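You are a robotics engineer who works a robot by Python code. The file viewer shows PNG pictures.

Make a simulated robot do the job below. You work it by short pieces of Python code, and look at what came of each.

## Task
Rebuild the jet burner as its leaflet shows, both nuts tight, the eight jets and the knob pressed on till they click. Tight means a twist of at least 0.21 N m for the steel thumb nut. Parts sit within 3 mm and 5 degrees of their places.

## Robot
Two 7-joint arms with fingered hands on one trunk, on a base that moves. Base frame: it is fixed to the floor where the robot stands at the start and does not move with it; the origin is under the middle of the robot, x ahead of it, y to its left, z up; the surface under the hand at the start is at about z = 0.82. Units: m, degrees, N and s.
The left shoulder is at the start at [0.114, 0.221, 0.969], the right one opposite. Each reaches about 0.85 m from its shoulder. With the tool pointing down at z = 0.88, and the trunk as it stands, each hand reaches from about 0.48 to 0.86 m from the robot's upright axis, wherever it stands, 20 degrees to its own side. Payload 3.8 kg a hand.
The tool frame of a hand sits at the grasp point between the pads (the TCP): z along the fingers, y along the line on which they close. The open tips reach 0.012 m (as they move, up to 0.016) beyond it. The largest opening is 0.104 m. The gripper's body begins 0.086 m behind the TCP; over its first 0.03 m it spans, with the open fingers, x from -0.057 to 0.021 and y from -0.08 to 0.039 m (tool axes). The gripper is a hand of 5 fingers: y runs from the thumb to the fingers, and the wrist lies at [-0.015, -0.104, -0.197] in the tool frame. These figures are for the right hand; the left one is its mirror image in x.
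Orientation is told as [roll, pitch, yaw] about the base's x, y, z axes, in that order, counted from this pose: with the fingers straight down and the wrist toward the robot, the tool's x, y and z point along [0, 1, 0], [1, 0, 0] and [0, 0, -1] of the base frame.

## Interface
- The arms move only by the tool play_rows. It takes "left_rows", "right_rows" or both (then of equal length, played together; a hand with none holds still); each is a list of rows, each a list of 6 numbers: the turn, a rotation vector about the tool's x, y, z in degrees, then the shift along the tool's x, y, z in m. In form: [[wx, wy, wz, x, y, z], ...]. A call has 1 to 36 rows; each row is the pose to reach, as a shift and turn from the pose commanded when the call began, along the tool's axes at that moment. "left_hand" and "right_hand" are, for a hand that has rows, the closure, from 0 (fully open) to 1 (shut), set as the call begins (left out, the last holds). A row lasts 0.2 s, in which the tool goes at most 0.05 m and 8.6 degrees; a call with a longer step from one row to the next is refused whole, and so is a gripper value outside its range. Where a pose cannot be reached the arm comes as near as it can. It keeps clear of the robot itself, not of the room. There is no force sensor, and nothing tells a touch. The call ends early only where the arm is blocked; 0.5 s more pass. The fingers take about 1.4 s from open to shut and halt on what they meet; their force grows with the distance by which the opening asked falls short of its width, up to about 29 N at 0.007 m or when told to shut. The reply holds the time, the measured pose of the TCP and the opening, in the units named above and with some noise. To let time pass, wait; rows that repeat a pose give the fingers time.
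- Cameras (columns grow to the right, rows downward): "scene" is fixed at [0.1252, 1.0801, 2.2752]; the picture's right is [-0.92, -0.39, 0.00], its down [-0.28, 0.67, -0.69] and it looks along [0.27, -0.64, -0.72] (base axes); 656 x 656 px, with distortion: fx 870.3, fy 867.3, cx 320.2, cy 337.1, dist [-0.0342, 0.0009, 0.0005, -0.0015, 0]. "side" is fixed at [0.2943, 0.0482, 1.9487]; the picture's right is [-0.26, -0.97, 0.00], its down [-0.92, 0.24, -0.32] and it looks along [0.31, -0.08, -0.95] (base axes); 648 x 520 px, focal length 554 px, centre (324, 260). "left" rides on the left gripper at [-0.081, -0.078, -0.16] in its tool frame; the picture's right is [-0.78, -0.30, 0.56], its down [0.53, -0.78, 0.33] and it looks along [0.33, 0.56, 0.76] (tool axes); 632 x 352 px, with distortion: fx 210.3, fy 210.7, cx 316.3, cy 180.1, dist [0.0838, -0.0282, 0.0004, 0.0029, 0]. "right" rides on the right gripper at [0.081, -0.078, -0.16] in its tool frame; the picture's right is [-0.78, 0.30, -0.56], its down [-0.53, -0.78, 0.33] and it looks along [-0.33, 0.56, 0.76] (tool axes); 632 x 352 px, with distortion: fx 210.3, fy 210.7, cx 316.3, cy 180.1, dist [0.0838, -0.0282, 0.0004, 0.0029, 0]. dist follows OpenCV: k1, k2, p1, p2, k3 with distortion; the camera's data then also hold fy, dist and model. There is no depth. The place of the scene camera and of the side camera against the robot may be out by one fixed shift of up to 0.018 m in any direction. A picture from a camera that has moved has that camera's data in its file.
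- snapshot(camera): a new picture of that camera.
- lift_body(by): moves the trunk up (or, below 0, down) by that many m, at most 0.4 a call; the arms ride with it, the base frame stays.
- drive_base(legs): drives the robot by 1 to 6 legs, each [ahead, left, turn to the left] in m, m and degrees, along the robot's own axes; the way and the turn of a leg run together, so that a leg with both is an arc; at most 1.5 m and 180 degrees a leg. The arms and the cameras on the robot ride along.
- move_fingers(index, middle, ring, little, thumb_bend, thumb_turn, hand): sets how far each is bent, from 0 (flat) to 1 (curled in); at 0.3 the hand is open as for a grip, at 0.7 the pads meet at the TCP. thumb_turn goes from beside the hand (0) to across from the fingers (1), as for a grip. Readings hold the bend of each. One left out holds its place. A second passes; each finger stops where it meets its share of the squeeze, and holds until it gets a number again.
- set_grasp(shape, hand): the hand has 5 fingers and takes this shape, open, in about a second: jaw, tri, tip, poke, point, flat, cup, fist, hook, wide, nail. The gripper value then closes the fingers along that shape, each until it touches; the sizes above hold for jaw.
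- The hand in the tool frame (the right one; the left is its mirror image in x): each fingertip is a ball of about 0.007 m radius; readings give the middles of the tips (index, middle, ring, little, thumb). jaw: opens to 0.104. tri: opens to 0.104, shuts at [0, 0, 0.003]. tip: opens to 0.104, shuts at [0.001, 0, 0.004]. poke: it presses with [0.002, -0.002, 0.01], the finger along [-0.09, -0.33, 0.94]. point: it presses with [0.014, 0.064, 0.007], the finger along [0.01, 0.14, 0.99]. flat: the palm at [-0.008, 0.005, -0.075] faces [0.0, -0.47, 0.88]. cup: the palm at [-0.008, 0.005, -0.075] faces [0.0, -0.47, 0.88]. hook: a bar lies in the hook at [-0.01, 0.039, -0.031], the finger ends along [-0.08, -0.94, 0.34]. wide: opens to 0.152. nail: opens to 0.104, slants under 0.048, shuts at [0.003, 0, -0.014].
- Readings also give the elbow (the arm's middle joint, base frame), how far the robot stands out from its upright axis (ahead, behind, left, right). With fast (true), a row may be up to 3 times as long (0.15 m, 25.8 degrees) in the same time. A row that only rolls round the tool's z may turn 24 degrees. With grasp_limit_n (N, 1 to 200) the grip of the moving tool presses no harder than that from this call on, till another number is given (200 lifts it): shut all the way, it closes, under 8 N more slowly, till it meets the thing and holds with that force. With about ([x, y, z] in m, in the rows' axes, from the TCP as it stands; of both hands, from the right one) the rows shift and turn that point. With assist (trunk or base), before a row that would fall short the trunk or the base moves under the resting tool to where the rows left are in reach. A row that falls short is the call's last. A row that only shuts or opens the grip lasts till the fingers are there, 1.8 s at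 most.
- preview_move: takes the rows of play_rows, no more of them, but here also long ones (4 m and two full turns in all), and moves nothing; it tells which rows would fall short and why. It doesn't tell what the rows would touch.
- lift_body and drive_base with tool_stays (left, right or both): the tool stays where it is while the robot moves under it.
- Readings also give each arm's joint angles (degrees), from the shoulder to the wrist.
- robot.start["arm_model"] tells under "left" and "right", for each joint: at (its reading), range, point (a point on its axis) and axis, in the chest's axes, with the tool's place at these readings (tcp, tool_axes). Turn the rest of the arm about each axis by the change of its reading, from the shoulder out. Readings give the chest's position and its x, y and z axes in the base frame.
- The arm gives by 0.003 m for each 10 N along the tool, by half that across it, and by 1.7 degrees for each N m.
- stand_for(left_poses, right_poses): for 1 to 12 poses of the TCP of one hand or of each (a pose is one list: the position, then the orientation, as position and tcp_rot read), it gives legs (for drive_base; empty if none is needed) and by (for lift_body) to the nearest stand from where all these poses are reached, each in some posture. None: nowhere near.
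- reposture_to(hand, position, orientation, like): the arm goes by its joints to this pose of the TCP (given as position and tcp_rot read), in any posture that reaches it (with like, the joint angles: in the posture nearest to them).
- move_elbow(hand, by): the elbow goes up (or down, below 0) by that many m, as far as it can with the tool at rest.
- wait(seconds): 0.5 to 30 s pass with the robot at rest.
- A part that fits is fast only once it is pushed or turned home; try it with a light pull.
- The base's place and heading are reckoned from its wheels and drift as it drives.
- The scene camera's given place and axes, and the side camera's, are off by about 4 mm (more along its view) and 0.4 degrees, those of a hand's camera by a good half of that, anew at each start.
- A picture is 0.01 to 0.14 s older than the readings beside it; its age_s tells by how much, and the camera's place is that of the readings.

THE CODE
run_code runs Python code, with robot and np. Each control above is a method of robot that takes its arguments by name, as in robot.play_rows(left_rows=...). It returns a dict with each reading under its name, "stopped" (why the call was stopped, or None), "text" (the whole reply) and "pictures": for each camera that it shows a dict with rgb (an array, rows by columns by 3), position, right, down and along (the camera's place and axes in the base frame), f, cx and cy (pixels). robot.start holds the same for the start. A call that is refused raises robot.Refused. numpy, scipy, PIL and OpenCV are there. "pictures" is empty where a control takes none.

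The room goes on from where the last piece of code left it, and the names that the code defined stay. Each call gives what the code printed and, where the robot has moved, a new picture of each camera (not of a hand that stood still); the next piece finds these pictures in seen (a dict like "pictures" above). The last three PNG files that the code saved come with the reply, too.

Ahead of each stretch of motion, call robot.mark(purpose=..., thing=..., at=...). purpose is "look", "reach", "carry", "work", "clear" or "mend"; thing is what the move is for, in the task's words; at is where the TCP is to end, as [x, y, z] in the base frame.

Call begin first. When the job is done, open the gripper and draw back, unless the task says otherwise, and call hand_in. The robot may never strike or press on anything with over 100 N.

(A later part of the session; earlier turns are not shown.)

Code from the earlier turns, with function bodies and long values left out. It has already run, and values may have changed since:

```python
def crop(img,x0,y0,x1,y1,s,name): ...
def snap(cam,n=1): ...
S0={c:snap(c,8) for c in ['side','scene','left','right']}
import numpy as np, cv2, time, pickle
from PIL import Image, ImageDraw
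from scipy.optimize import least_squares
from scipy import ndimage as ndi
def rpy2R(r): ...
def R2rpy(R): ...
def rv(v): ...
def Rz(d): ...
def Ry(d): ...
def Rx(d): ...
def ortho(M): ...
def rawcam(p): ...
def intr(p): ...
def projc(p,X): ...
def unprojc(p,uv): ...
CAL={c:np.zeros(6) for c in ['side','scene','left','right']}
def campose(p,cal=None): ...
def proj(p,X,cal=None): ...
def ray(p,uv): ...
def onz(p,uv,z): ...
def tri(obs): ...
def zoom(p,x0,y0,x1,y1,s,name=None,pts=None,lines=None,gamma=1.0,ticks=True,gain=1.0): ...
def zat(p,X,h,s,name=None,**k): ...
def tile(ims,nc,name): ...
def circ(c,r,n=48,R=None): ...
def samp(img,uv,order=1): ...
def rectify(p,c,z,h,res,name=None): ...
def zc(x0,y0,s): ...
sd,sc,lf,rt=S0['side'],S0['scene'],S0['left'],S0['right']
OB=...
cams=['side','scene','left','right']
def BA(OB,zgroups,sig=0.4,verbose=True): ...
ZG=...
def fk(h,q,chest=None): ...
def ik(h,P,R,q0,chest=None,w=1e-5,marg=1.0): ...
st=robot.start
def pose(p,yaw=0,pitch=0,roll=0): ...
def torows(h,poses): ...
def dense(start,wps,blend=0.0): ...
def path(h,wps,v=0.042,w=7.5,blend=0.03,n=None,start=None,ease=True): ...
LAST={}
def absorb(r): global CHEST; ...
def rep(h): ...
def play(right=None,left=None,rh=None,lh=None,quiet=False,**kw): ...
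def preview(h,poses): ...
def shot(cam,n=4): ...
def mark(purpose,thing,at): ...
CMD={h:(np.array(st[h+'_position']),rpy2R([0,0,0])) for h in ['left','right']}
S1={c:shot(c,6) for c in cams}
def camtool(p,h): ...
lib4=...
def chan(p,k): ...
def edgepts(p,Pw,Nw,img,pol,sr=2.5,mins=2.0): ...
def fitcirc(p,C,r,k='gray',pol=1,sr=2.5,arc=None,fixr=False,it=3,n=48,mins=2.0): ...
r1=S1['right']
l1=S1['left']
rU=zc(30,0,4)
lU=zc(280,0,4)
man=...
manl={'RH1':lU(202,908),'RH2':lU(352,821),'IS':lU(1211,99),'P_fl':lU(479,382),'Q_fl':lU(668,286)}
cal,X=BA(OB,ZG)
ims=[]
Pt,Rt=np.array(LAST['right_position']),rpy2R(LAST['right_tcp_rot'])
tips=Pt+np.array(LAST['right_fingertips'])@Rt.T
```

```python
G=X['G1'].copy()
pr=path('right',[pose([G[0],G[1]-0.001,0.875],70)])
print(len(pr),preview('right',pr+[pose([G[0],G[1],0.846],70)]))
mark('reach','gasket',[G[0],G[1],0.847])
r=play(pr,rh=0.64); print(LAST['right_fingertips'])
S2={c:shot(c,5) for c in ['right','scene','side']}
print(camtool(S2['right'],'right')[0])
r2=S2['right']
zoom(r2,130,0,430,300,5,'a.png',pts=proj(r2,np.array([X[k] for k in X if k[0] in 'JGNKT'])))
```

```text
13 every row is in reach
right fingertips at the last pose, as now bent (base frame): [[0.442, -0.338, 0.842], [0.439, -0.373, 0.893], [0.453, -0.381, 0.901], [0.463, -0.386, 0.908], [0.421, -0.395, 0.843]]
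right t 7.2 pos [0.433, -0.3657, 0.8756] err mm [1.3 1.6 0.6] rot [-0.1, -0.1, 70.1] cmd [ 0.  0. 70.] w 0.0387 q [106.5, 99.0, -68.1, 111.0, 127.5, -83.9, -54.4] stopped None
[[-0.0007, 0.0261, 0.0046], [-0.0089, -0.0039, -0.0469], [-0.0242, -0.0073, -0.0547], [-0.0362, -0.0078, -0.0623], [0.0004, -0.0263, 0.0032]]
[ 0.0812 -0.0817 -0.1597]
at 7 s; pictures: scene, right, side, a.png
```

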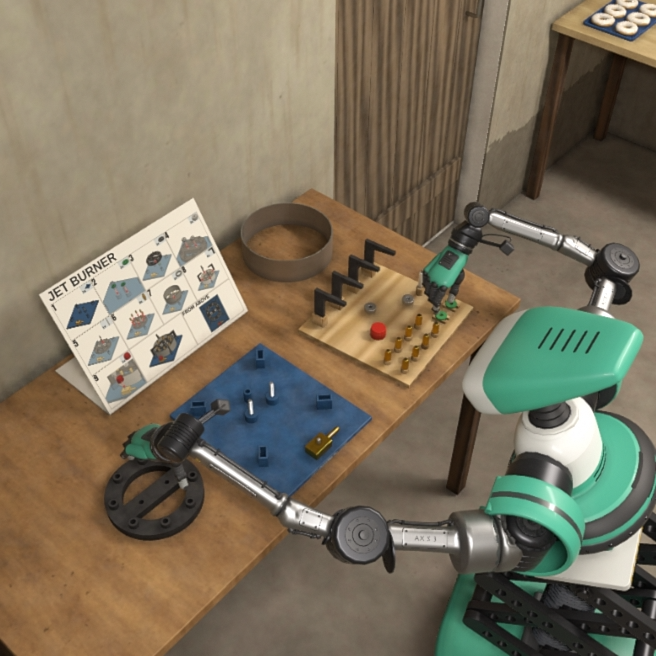

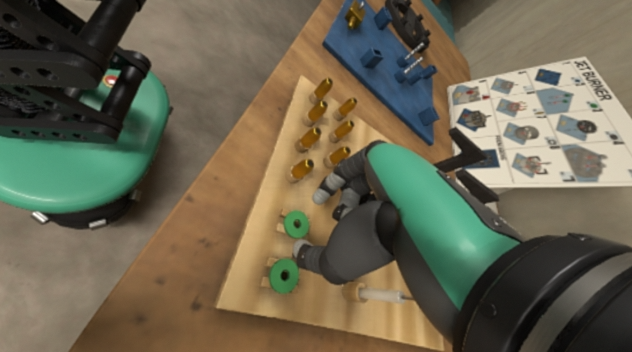

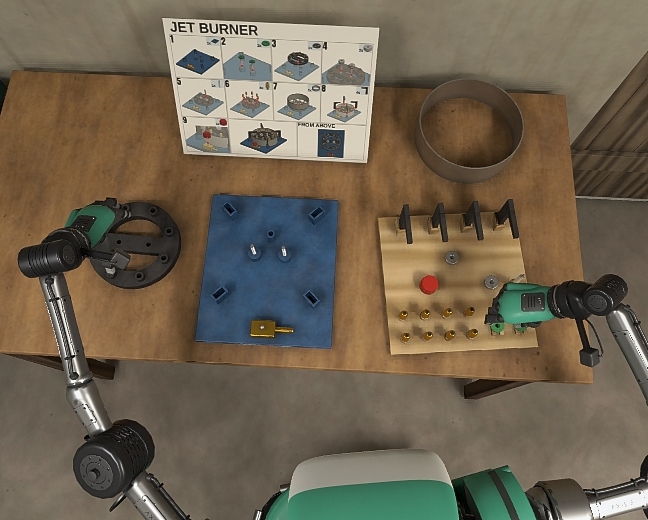

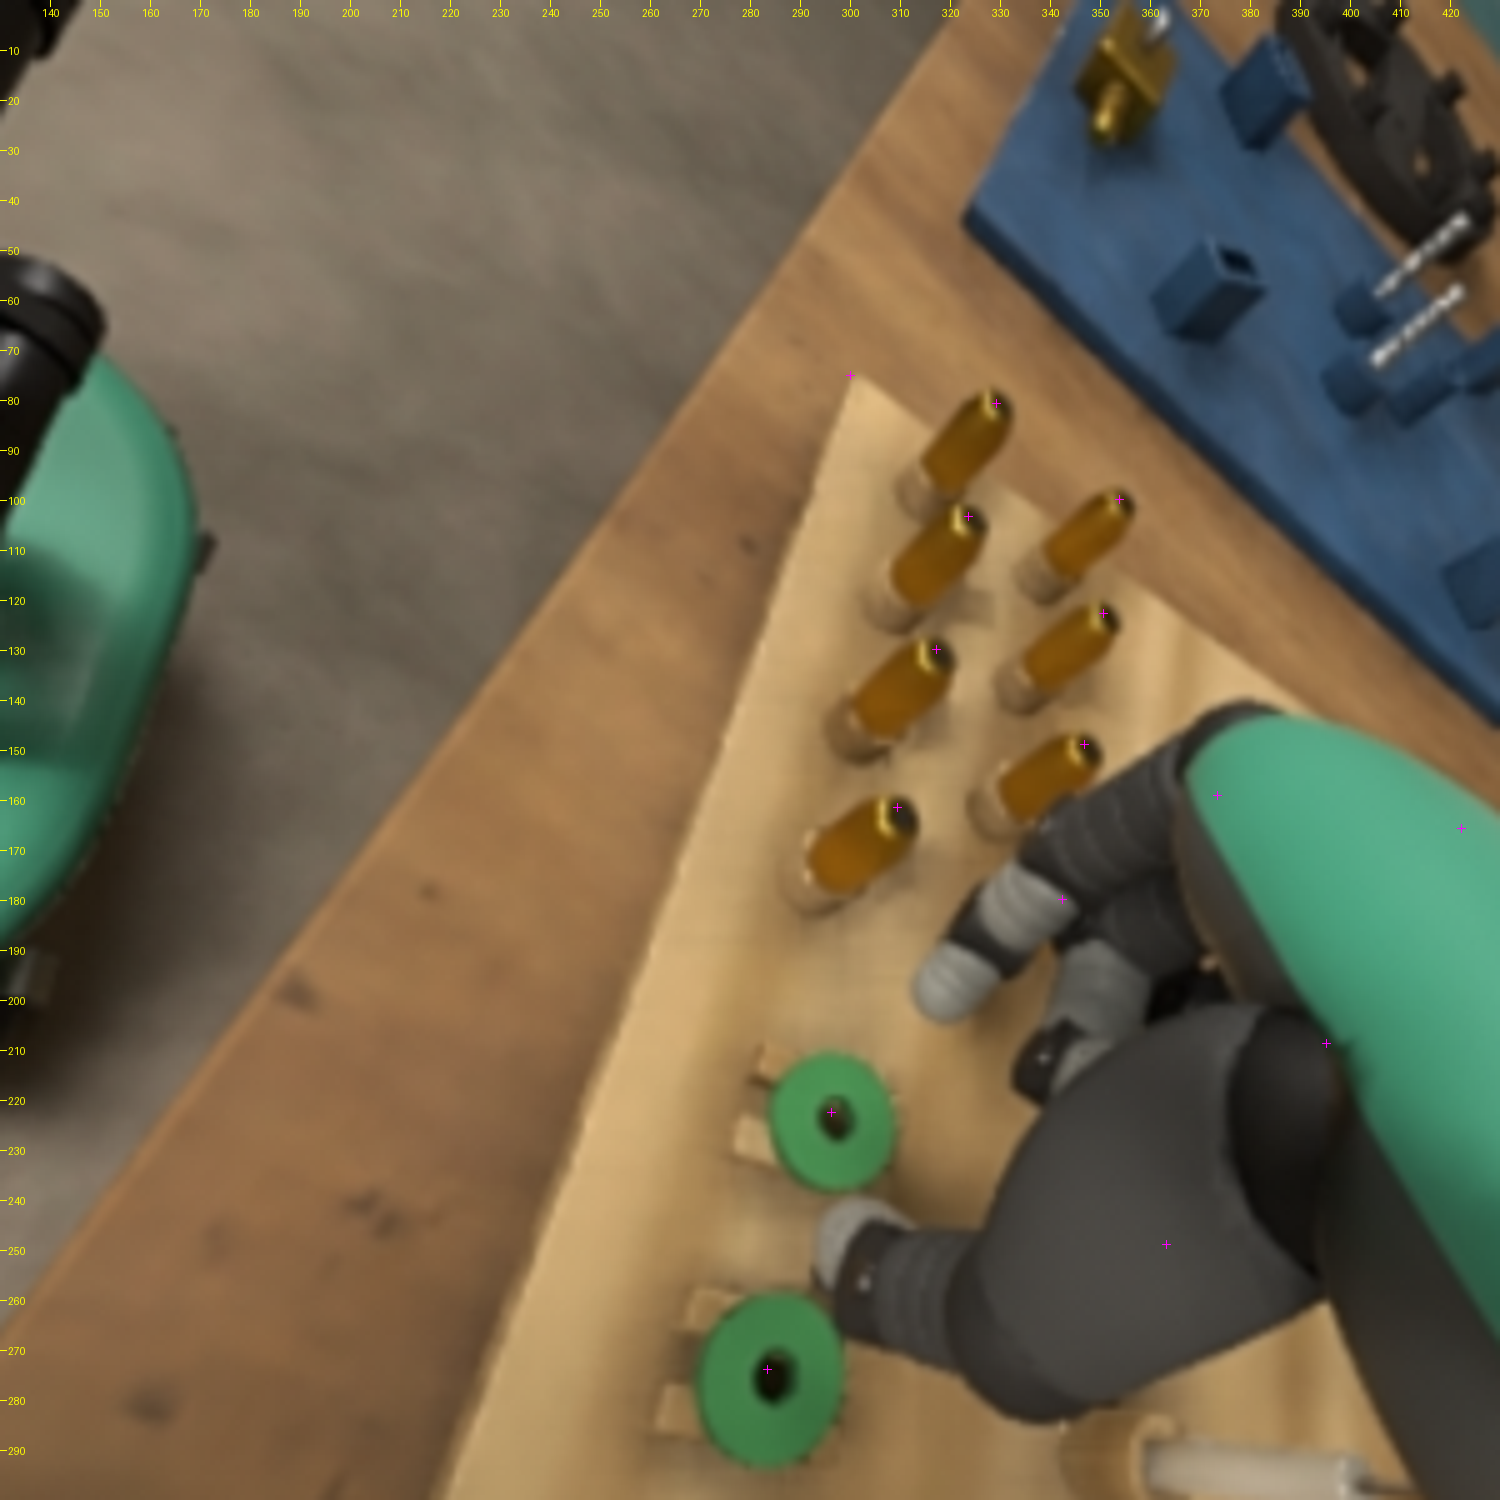

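```python
lib5=r'''
def BA2(OB,zgroups,sig=0.3,sp=0.0007,sr=0.08,verbose=True,show=None,extra=None):
    keys=[k for k in OB if len(OB[k])>=2]; X0=np.array([X[k] if k in X else tri(OB[k])[0] for k in keys]); ki={k:i for i,k in enumerate(keys)}
    pics={}
    for k in keys:
        for o in OB[k]:
            d=pics.setdefault(id(o[0]),[o[0],[],[],[]]); d[1].append(ki[k]); d[2].append(o[1]); d[3].append(o[2] if len(o)>2 else sig)
    pics=list(pics.values()); hp=[d for d in pics if d[0]['cam'] in('left','right')]
    for d in pics: d[1]=np.array(d[1]); d[2]=np.array(d[2]); d[3]=np.array(d[3])[:,None]; d.append(rawcam(d[0]))
    Rs={c:rawcam(S0[c])[1] for c in cams}; n0=27+6*len(hp); hi={id(d[0]):i for i,d in enumerate(hp)}
    def unpack(x):
        sh=x[:3]; cal={c:x[3+6*i:9+6*i].copy() for i,c in enumerate(cams)}; ind={c:cal[c].copy() for c in cams}
        for c in ['side','scene']: cal[c][:3]+=Rs[c].T@sh
        return sh,ind,cal,x[27:n0].reshape(-1,6),x[n0:].reshape(-1,3)
    def f(x):
        sh,ind,cal,adj,XX=unpack(x); r=[]; Rc={c:rv(cal[c][3:]) for c in cams}
        for p,ii,uv,sg,(t,R) in pics:
            t=t+R@cal[p['cam']][:3]; R=R@Rc[p['cam']]
            if id(p) in hi: a=adj[hi[id(p)]]; t=t+a[:3]; R=rv(a[3:])@R
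            e=((projc(p,(XX[ii]-t)@R)-uv)/sg).ravel(); r.append(np.sign(e)*np.sqrt(2*2.25*(np.sqrt(1+e*e/2.25)-1)))
        r.append(sh/0.010); r.append(adj[:,:3].ravel()/sp); r.append(adj[:,3:].ravel()/np.radians(sr))
        for c in cams:
            fx=c in('side','scene')
            r.append(ind[c][:3]/(np.array([.003,.003,.006]) if fx else np.array([.0018,.0018,.003]))); r.append(ind[c][3:]/np.radians(.3 if fx else .2))
        for g in zgroups:
            z=np.array([XX[ki[k]][2] for k in g if k in ki])
            if len(z)>1: r.append((z-z.mean())/0.0001)
        if extra is not None: r.append(extra(dict(zip(keys,XX)),cal))
        return np.concatenate(r)
    s=least_squares(f,np.concatenate([np.zeros(n0),X0.ravel()]),x_scale=0.001,max_nfev=25,ftol=1e-6)
    sh,ind,cal,adj,XX=unpack(s.x); sdv=np.sqrt(np.diag(np.linalg.inv(s.jac.T@s.jac)))
    CAL.update(cal); X.update(dict(zip(keys,XX)))
    for d,a in zip(hp,adj): d[0]['adj']=a.copy()
    if verbose:
        print('shift',sh,sdv[:3],'cost',s.cost,len(s.fun)-len(s.x))
        for i,c in enumerate(cams): print(c,ind[c][:3]*1000,np.degrees(ind[c][3:]),np.round(sdv[3+6*i:6+6*i]*1000,1))
        for d,a in zip(hp,adj): print(' pic',d[0]['cam'],d[0].get('name'),len(d[1]),np.round(a[:3]*1000,2),np.round(np.degrees(a[3:]),2))
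        for i,k in enumerate(keys):
            if show is None or k in show: print(k,X[k],np.round(sdv[n0+3*i:n0+3+3*i]*1000,1),np.round(np.concatenate([proj(o[0],X[k])-o[1] for o in OB[k]]),1))
def setob(k,p,uv,sg=0.3):
    OB[k]=[o for o in OB.get(k,[]) if o[0] is not p]+[(p,np.array(uv,float),sg)]
def autoc(k,p,r,ch,pol,sg=0.15,C=None,**kw):
    C,rr,res,E=fitcirc(p,X[k] if C is None else C,r,ch,pol,**kw)
    if res<0.35 and abs(rr-r)<0.25*r: setob(k,p,proj(p,C),sg)
    return np.round((C-X[k])*1000,1) if k in X else C,round(rr*1000,2),round(res,2),len(E)
def tri(obs):
    A=np.zeros((3,3));b=np.zeros(3)
    for o in obs:
        t,d=ray(o[0],o[1]); M=np.eye(3)-np.outer(d,d); A+=M; b+=M@t
    r=least_squares(lambda X:np.concatenate([proj(o[0],X)-o[1] for o in obs]),np.linalg.solve(A,b))
    return r.x,r.fun
'''
exec(lib5); open('lib5.py','w').write(lib5)
for p,n_ in [(rt,'r0'),(r1,'r1'),(r2,'r2'),(lf,'l0'),(l1,'l1')]: p['name']=n_
for p in [rt,r1,r2,sd]:
    for k in ['G1','G2']:
        if not(p is r1 and k=='G2'): print(p['cam'],k,autoc(k,p,0.014,'green',-1))
for p in [rt,r1,r2]:
    for i in range(1,9):
        if not(p is r2 and i==4): print(p['name'],i,autoc('J%d'%i,p,0.0036,'R',1,sg=0.25,sr=2.0))
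u2=zc(130,0,5)
setob('T_nl',r2,u2(857,372),0.5); setob('P_nr',r2,u2(968,205),0.5); setob('T_nr',r2,(217.5,306.5),1.0)
setob('Q_nr',r2,u2(1237,260),0.5)
BA2(OB,ZG)
```

```text
right G1 (array([-0.1, -0.1,  0. ]), np.float64(13.89), 0.11, 48)
right G2 (array([0.2, 0.2, 0. ]), np.float64(13.87), 0.11, 48)
right G1 (array([-0.1, -0.1,  0. ]), np.float64(14.07), 0.12, 48)
right G1 (array([ 1. , -1.5,  0. ]), np.float64(14.3), 0.27, 48)
right G2 (array([ 1.4, -1.2,  0. ]), np.float64(14.32), 0.25, 48)
side G1 (array([-0.9,  0.1,  0. ]), np.float64(13.91), 0.1, 48)
side G2 (array([-0.8,  0.3,  0. ]), np.float64(13.96), 0.09, 48)
r0 1 (array([ 0.2, -0.2,  0. ]), np.float64(2.88), 0.15, 48)
r0 2 (array([-0.2, -0.2,  0. ]), np.float64(2.73), 0.09, 48)
r0 3 (array([-0.1, -0.5,  0. ]), np.float64(2.71), 0.1, 48)
r0 4 (array([-0.2, -0. ,  0. ]), np.float64(2.63), 0.1, 48)
r0 5 (array([-0.2,  0.2,  0. ]), np.float64(2.69), 0.1, 48)
r0 6 (array([-0.3,  0.1,  0. ]), np.float64(2.82), 0.01, 48)
r0 7 (array([-0.3, -0.2,  0. ]), np.float64(2.75), 0.1, 48)
r0 8 (array([-0.1, -0.2,  0. ]), np.float64(2.47), 0.09, 48)
r1 1 (array([ 0.6, -1. ,  0. ]), np.float64(4.39), 0.15, 48)
r1 2 (array([-0.8, -0.8,  0. ]), np.float64(3.38), 0.19, 48)
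r1 3 (array([ 0.7, -0.3,  0. ]), np.float64(4.14), 0.19, 48)
r1 4 (array([ 0.5, -0.3,  0. ]), np.float64(4.09), 0.09, 48)
r1 5 (array([ 0.6, -0.4,  0. ]), np.float64(4.55), 0.11, 48)
r1 6 (array([-0.6, -0.1,  0. ]), np.float64(3.28), 0.22, 48)
r1 7 (array([ 0.7, -0.3,  0. ]), np.float64(4.5), 0.11, 48)
r1 8 (array([ 0.7, -0.4,  0. ]), np.float64(4.19), 0.21, 48)
r2 1 (array([2.8, 0.2, 0. ]), np.float64(3.6), 0.11, 48)
r2 2 (array([ 2.3, -0.6,  0. ]), np.float64(3.71), 0.13, 48)
r2 3 (array([ 2. , -1.2,  0. ]), np.float64(4.06), 0.11, 48)
r2 5 (array([2. , 0.4, 0. ]), np.float64(3.73), 0.1, 48)
r2 6 (array([ 2. , -0.4,  0. ]), np.float64(4.01), 0.11, 48)
r2 7 (array([ 1.5, -1.3,  0. ]), np.float64(4.08), 0.11, 48)
r2 8 (array([ 1.5, -1.5,  0. ]), np.float64(4.06), 0.12, 48)
shift [ 0.0017 -0.0138  0.0031] [0.0039 0.0038 0.0046] cost 56.930676886858464 157
side [1.8197 0.1086 1.0056] [ 0.2877 -0.0897 -0.0301] [2.6 2.7 4.1]
scene [-0.7937 -0.219  -2.2102] [-0.076  -0.1095 -0.0596] [2.7 2.7 4.2]
left [ 0.9446 -0.2208 -1.3906] [-0.0488  0.1442 -0.0429] [1.4 1.3 1.7]
right [ 0.4268 -1.1207  2.235 ] [-0.0423 -0.1479  0.0062] [1.2 0.9 1.5]
 pic right r0 15 [ 0.71 -0.52  0.02] [-0.05 -0.03  0.01]
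 pic right r1 14 [-0.55  0.52 -0.11] [0.07 0.01 0.05]
 pic right r2 13 [-0.07  0.19  0.09] [-0.03  0.01 -0.06]
 pic left l0 11 [ 0.03 -0.02  0.38] [-0.01 -0.   -0.01]
 pic left l1 5 [-0.13 -0.09 -0.4 ] [0.   0.02 0.01]
J1 [ 0.5012 -0.1858  0.8716] [0.8 0.8 1.9] [ 0.2 -0.2 -0.2  0.1  0.3  0.1 -0.3  0.1  0.1  0.2]
J2 [ 0.4919 -0.2298  0.8716] [0.8 0.8 1.9] [ 0.4  0.1  0.1  0.1  0.1  0.2  0.1 -0.7 -0.2 -0.1]
J3 [ 0.483  -0.2737  0.8716] [0.7 0.7 1.9] [ 0.1 -0.  -0.2  0.  -0.1 -0.2  0.   0.3  0.1 -0.1]
J4 [ 0.4739 -0.3176  0.8716] [0.7 0.7 1.9] [ 0.1  0.3 -0.3  0.1  0.1 -0.   0.   0. ]
J5 [ 0.457  -0.1765  0.8716] [0.8 0.8 1.9] [ 0.1  0.1 -0.2  0.1  0.  -0.   0.   0.  -0.1 -0. ]
J6 [ 0.4477 -0.2204  0.8716] [0.8 0.8 1.9] [-0.   0.4  0.   0.  -0.2  0.1  0.4 -0.5 -0.4 -0.2]
J7 [ 0.4391 -0.2646  0.8716] [0.7 0.8 1.9] [ 0.   0.2 -0.1 -0.1  0.2 -0.3 -0.1  0.4  0.2 -0. ]
J8 [ 0.43   -0.3086  0.8716] [0.7 0.7 1.9] [ 0.   0.2 -0.2 -0.1  0.2 -0.1 -0.2  0.3  0.2  0. ]
G1 [ 0.4333 -0.3655  0.8423] [0.7 0.7 2. ] [ 0.2  0.2 -0.1  0.   0.1 -0.   0.   0.  -0.  -0. ]
G2 [ 0.4236 -0.4126  0.8423] [0.8 0.8 2. ] [ 0.1  0.2  0.   0.  -0.  -0.  -0.  -0.1]
N1 [ 0.5945 -0.3228  0.8468] [1.  0.8 2.1] [-0.1  0.5  0.1 -0.3  0.2  0. ]
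N2 [ 0.5221 -0.3847  0.8468] [0.9 0.9 2.1] [-0.  -0.1  0.2  0.1 -0.2 -0. ]
K [ 0.5499 -0.2573  0.855 ] [1.  0.8 2.1] [ 0.1  0.1 -0.4 -0.3  0.3  0.1]
T_nl [ 0.434  -0.1418  0.8318] [0.8 0.9 2. ] [-0.4 -0.5  0.1 -0.2 -0.2  0.2  0.1  0.8]
T_nr [ 0.3733 -0.4342  0.8318] [0.8 0.9 2. ] [-0.1 -0.3  0.3 -0.5 -0.3 -0.  -0.7  0.4]
T_fl [ 0.727  -0.2024  0.8318] [1.2 1.  2. ] [ 0.3 -0.5  0.1  0.3 -0.5 -0. ]
P_fl [0.8734 0.1357 0.83  ] [1.5 1.4 2. ] [ 0.3  0.8 -0.3 -0.2  0.2 -0.  -0.2  0.1]
P_fr [ 0.7895 -0.1291  0.83  ] [1.2 1.1 2. ] [-0.1  0.2 -0.   0.   0.  -0.2]
P_nl [0.5621 0.2359 0.83  ] [1.3 1.5 2. ] [-0.  0.  0. -0.]
P_nr [ 0.4773 -0.0282  0.83  ] [1.  1.1 2. ] [-0.2 -0.2  0.2  0.2  1.   0.2]
SL [0.71   0.076  0.8933] [1.2 1.2 2. ] [-0.   0.3 -0.1  0.1  0.1 -0.2]
SR [0.6902 0.0156 0.8933] [1.1 1.2 2. ] [-0.   0.2 -0.3 -0.5  0.1  0.2]
IS [0.7385 0.0337 0.8602] [1.2 1.2 2. ] [ 0.   0.  -0.  -0.   0.   0.1 -0.  -0. ]
V [0.5466 0.0955 0.8682] [1.1 1.3 2.1] [ 0.1  0.  -0.  -0. ]
Q_fl [0.8169 0.1069 0.8622] [1.3 1.3 1.9] [-0.  -0.2  0.   0.1  0.  -0.   0.1  0. ]
Q_fr [ 0.7594 -0.0721  0.8622] [1.2 1.1 1.9] [ 0.2 -0.3  0.2  0.2 -0.2  0. ]
Q_nr [ 0.58   -0.0146  0.8622] [1.  1.1 1.9] [ 0.9  0.2 -0.2 -0.2  0.   0.4]
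Q_nl [0.6393 0.1636 0.8622] [1.2 1.4 1.9] [ 0.1 -0.2 -0.2  0.1]
RH1 [0.8103 0.3521 0.8422] [1.6 1.7 2.2] [-0.1 -0.1  0.1  0.1  0.  -0. ]
RH2 [0.7882 0.2924 0.8422] [1.5 1.6 2.2] [-0.2 -0.  -0.  -0.   0.1 -0. ]
at 7 s; pictures: none, as the robot has not moved
```

```python
MNT={'right':np.array([0.081,-0.078,-0.16]),'left':np.array([-0.081,-0.078,-0.16])}
RCT={'right':ortho(np.array([[-0.7751,0.2959,-0.5583],[-0.535,-0.7776,0.3305],[-0.3363,0.5548,0.761]]).T),'left':ortho(np.array([[-0.7751,-0.2959,0.5583],[0.535,-0.7776,0.3305],[0.3363,0.5548,0.761]]).T)}
def toolof(p,adj=True):
    t,R=rawcam(p); h=p['cam']
    if adj and 'adj' in p: t=t+p['adj'][:3]; R=rv(p['adj'][3:])@R
    Rt=R@RCT[h].T; return t-Rt@MNT[h],Rt
Pt,Rt=toolof(r2); print(Pt,R2rpy(Rt))
tips=Pt+np.array(LAST['right_fingertips'])[[0,4]]@Rt.T
def ballc(p,c,r=0.007):
    t,R=campose(p); d=c-t; d/=np.linalg.norm(d); a=np.cross(d,[0,0,1.]); a/=np.linalg.norm(a); b=np.cross(d,a)
    return proj(p,circ(c,r,R=np.array([a,b,d]).T))
tile([zat(p,tips.mean(0),25,14,lines=[ballc(p,c) for c in tips]) for p in [S2['scene'],S2['side']]]+[zat(r2,tips.mean(0),44,8,lines=[ballc(r2,c) for c in tips])],2,'b.png')
```

```text
[ 0.4312 -0.3686  0.8753] [ 0.0437 -0.1891 70.1077]
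at 7 s; pictures: b.png
```

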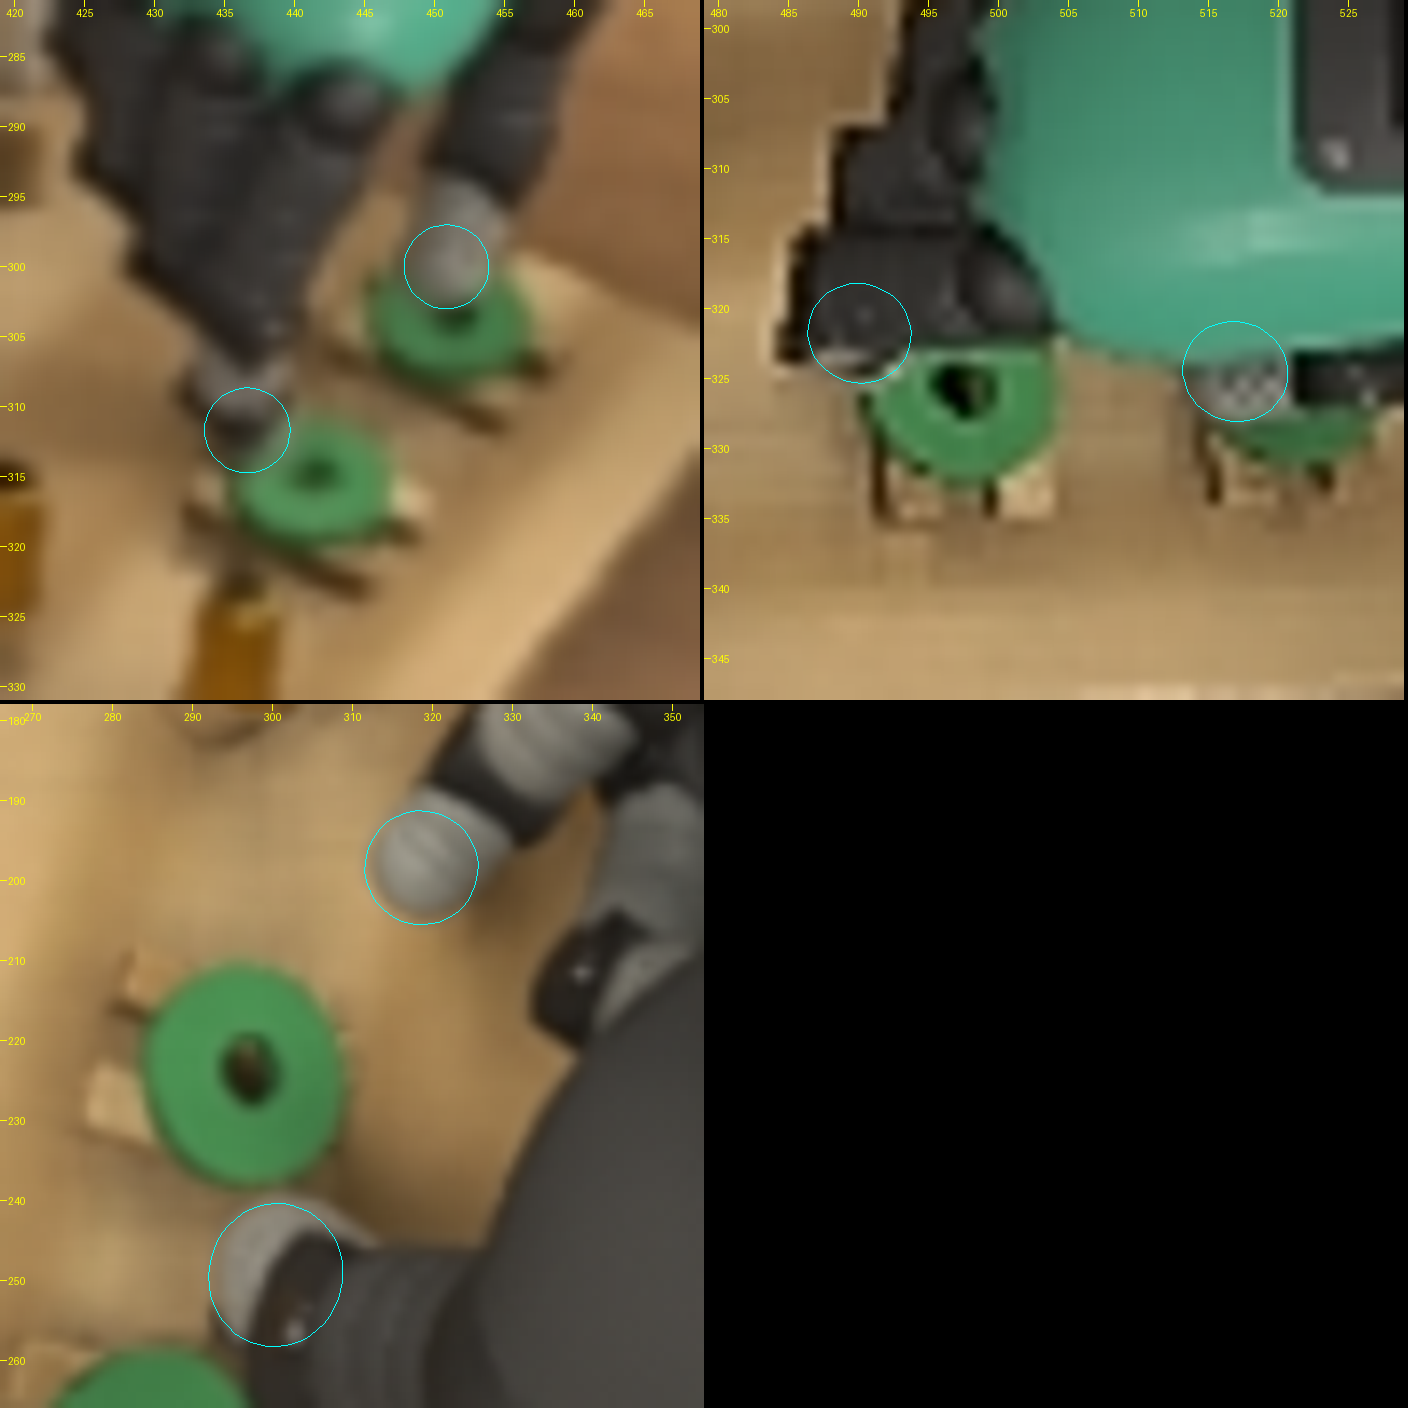

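```python
def rel(h,d,dyaw=0,about=None):
    P,R=CMD[h]; 
    if about is None: return (P+np.array(d,float),Rz(dyaw)@R)
    about=np.array(about); return (about+Rz(dyaw)@(P-about)+np.array(d,float),Rz(dyaw)@R)
pr=path('right',[rel('right',[0.0021,0.0031,-0.012]),rel('right',[0.0021,0.0031,-0.031])],v=0.012,blend=0.005)
r=play(pr)
r3=shot('right',3); r3['name']='r3'; print(toolof(r3)[0],CMD['right'][0])
print(fitcirc(r3,X['G1'],0.014,'green',-1)[:3],X['G1'])
Pt,Rt=toolof(r3); tips=Pt+np.array(LAST['right_fingertips'])[[0,4]]@Rt.T; print(tips)
zat(r3,Pt,50,10,'a.png',lines=[ballc(r3,c) for c in tips])
```

```text
right t 8.3 pos [0.4344, -0.3632, 0.845] err mm [0.6 1.  1. ] rot [0.0, -0.1, 69.9] cmd [ 0.  0. 70.] w 0.0387 q [103.7, 100.3, -71.0, 113.1, 126.5, -78.9, -56.9] stopped None
[ 0.4322 -0.3634  0.8435] [ 0.4338 -0.3642  0.844 ]
(array([ 0.4335, -0.364 ,  0.8423]), np.float64(0.014437538097626204), 0.2951845749994857) [ 0.4333 -0.3655  0.8423]
[[ 0.4418 -0.3391  0.8389]
 [ 0.4229 -0.388   0.8402]]
at 8 s; pictures: scene, right, side, a.png
```

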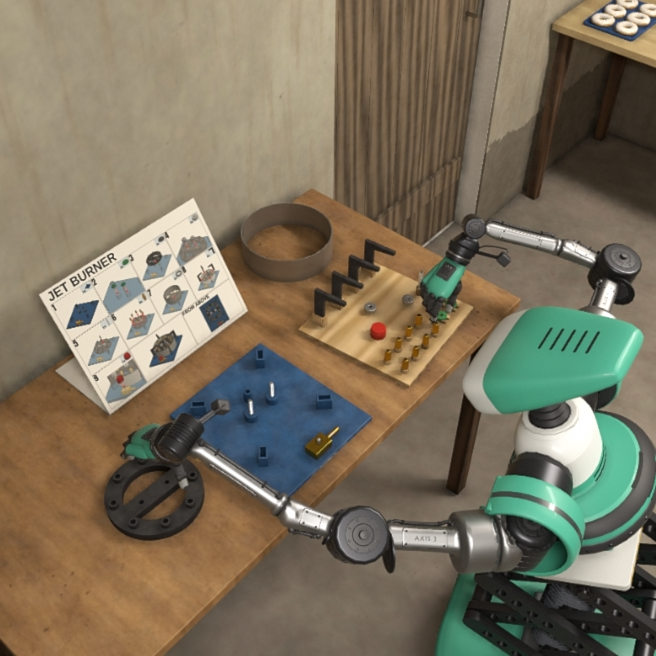

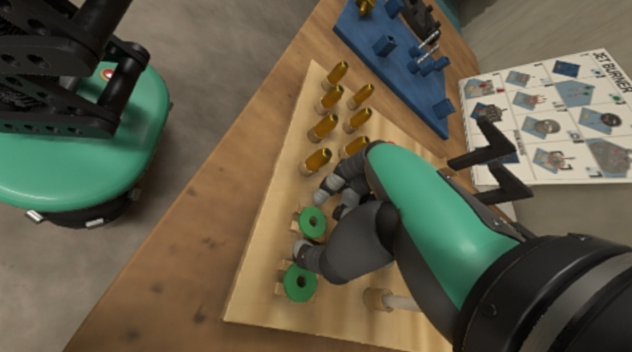

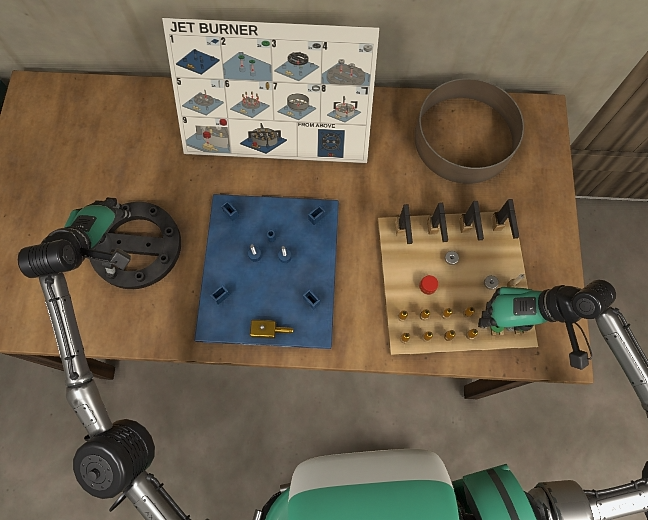

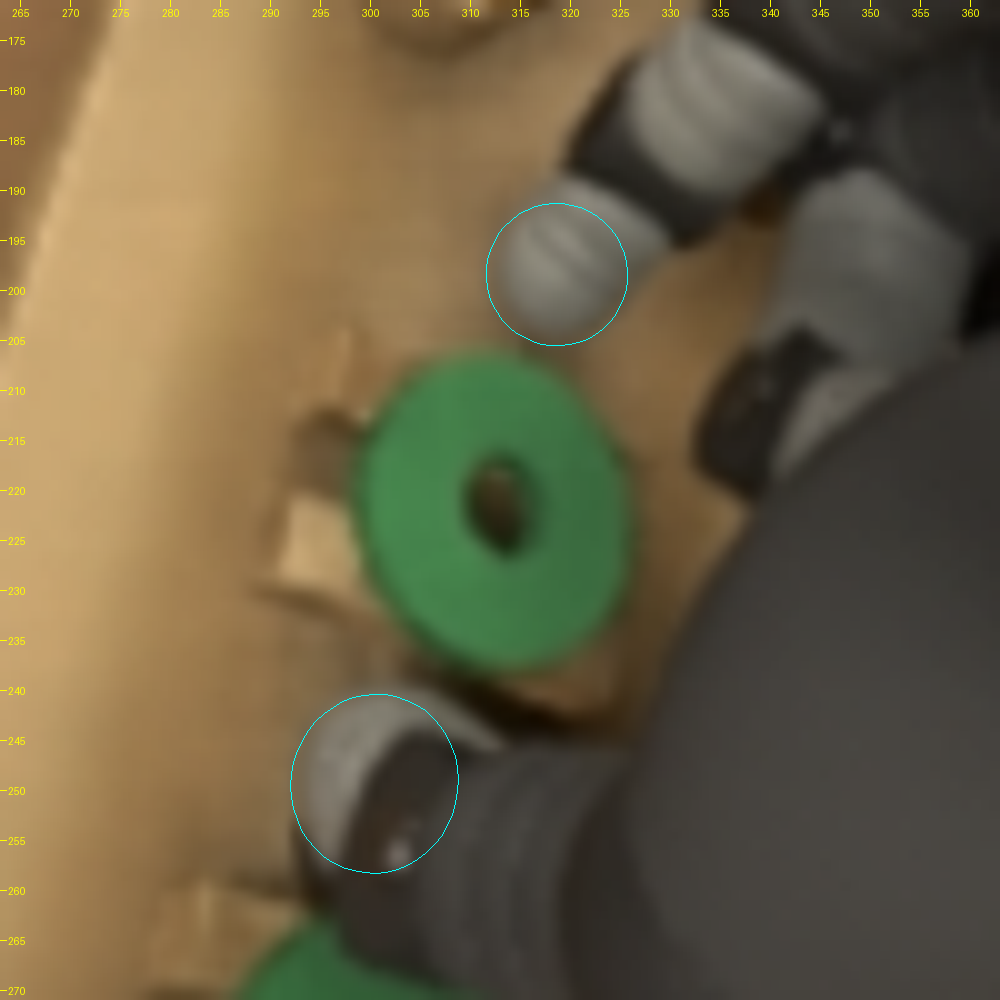

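```python
r=play([CMD['right']],rh=1.0,grasp_limit_n=8); print(LAST['right_fingertips'],LAST['right_bend'])
r4=shot('right',3); r4['name']='r4'; print(toolof(r4)[0],CMD['right'][0])
print(fitcirc(r4,X['G1'],0.014,'green',-1)[:3],X['G1'])
Pt,Rt=toolof(r4); tips=Pt+np.array(LAST['right_fingertips'])[[0,4]]@Rt.T; print(tips)
zat(r4,Pt,50,10,'a.png',lines=[ballc(r4,c) for c in tips])
```

```text
right t 9.8 pos [0.4343, -0.3633, 0.8454] err mm [0.5 0.9 1.4] rot [-0.1, -0.1, 70.0] cmd [ 0.  0. 70.] w 0.025 q [103.7, 100.4, -70.9, 113.1, 126.6, -78.9, -56.9] stopped None
[[0.0005, 0.018, 0.0026], [-0.0087, -0.0037, -0.0522], [-0.0249, -0.0066, -0.0605], [-0.0362, -0.0081, -0.0649], [0.0002, -0.0195, 0.0027]] [0.62, 0.96, 0.98, 0.99, 0.61, 1.0]
[ 0.4322 -0.3634  0.8439] [ 0.4338 -0.3642  0.844 ]
(array([ 0.4346, -0.3632,  0.8423]), np.float64(0.014153357209933798), 0.1852844178848648) [ 0.4333 -0.3655  0.8423]
[[ 0.4378 -0.3463  0.8413]
 [ 0.4253 -0.3816  0.8411]]
at 10 s; pictures: scene, right, side, a.png
```

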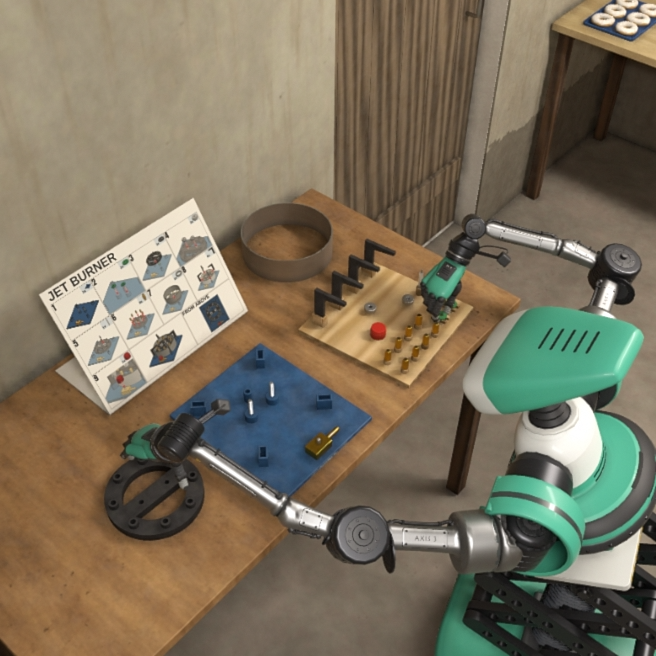

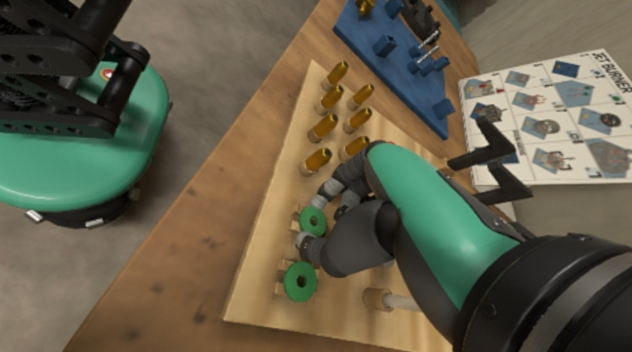

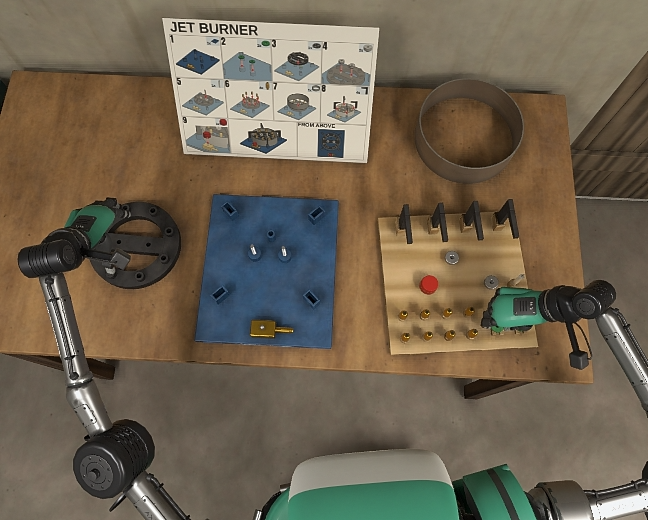

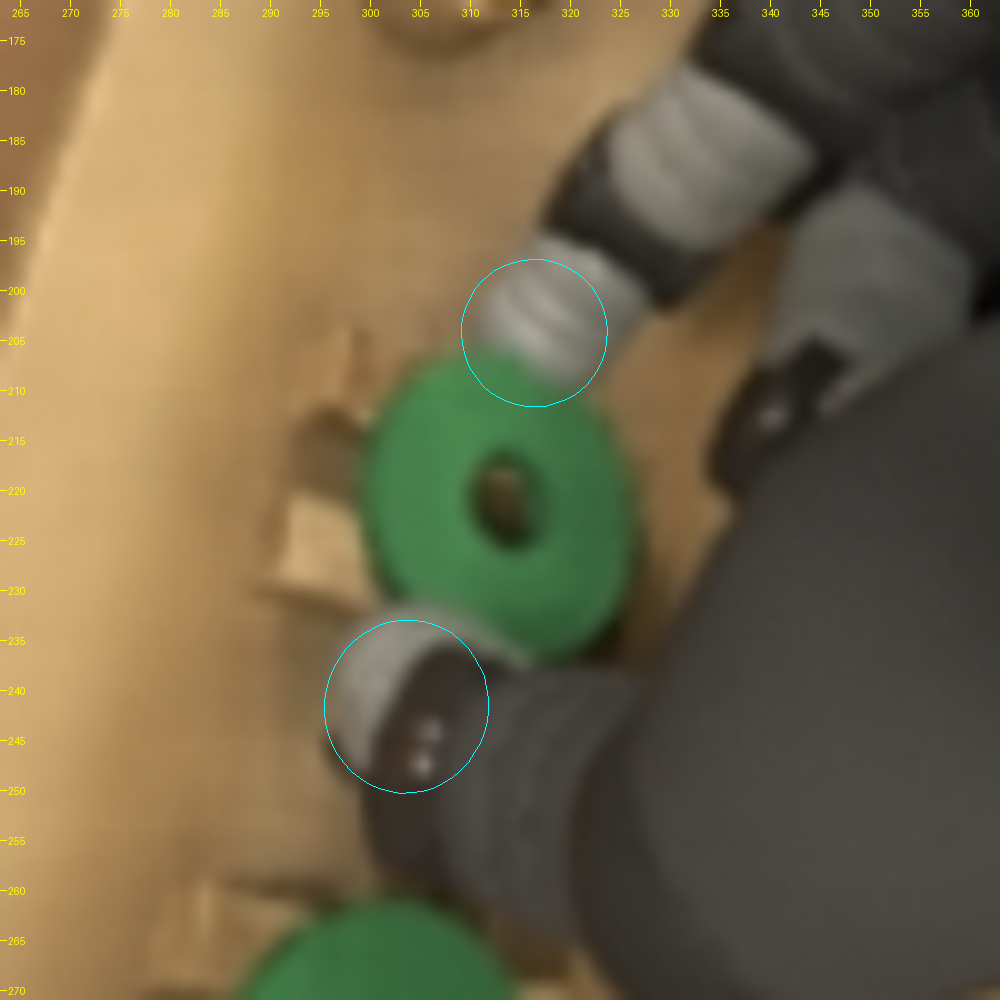

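```python
P0=CMD['right'][0]; T=X['SL']
pr=path('right',[pose(P0+[0,0,0.075],70),pose([0.56,-0.17,0.945],42),pose([T[0],T[1],0.935],15),pose([T[0],T[1],0.924],15)],blend=0.035)
print(len(pr),preview('right',pr+[pose([T[0],T[1],0.85],15)]))
mark('carry','gasket',[T[0],T[1],0.853])
r=play(pr); print(LAST['right_fingertips'])
S5={c:shot(c,5) for c in cams}; r5=S5['right']; r5['name']='r5'; print(toolof(r5)[0],CMD['right'][0])
zoom(r5,130,40,430,350,5,'a.png',pts=proj(r5,np.array([X[k] for k in X if k[0] in 'PSIVQ'])))
```

```text
17 every row is in reach
right fingertips at the last pose, as now bent (base frame): [[0.727, 0.081, 0.847], [0.708, 0.067, 0.902], [0.71, 0.051, 0.91], [0.712, 0.04, 0.915], [0.692, 0.072, 0.847]]
right t 13.8 pos [0.7086, 0.077, 0.9251] err mm [-1.4  1.   1.1] rot [0.2, 0.0, 15.2] cmd [ 0.  0. 15.] w 0.025 q [124.6, 2.0, -82.0, 53.5, 73.3, -74.8, 38.1] stopped None
[[0.0005, 0.018, 0.0026], [-0.0077, -0.0027, -0.0594], [-0.0257, -0.0032, -0.0655], [-0.0374, -0.0057, -0.0704], [0.0001, -0.0173, 0.0038]]
[0.7089 0.0763 0.9244] [0.71  0.076 0.924]
at 14 s; pictures: scene, right, side, a.png
```

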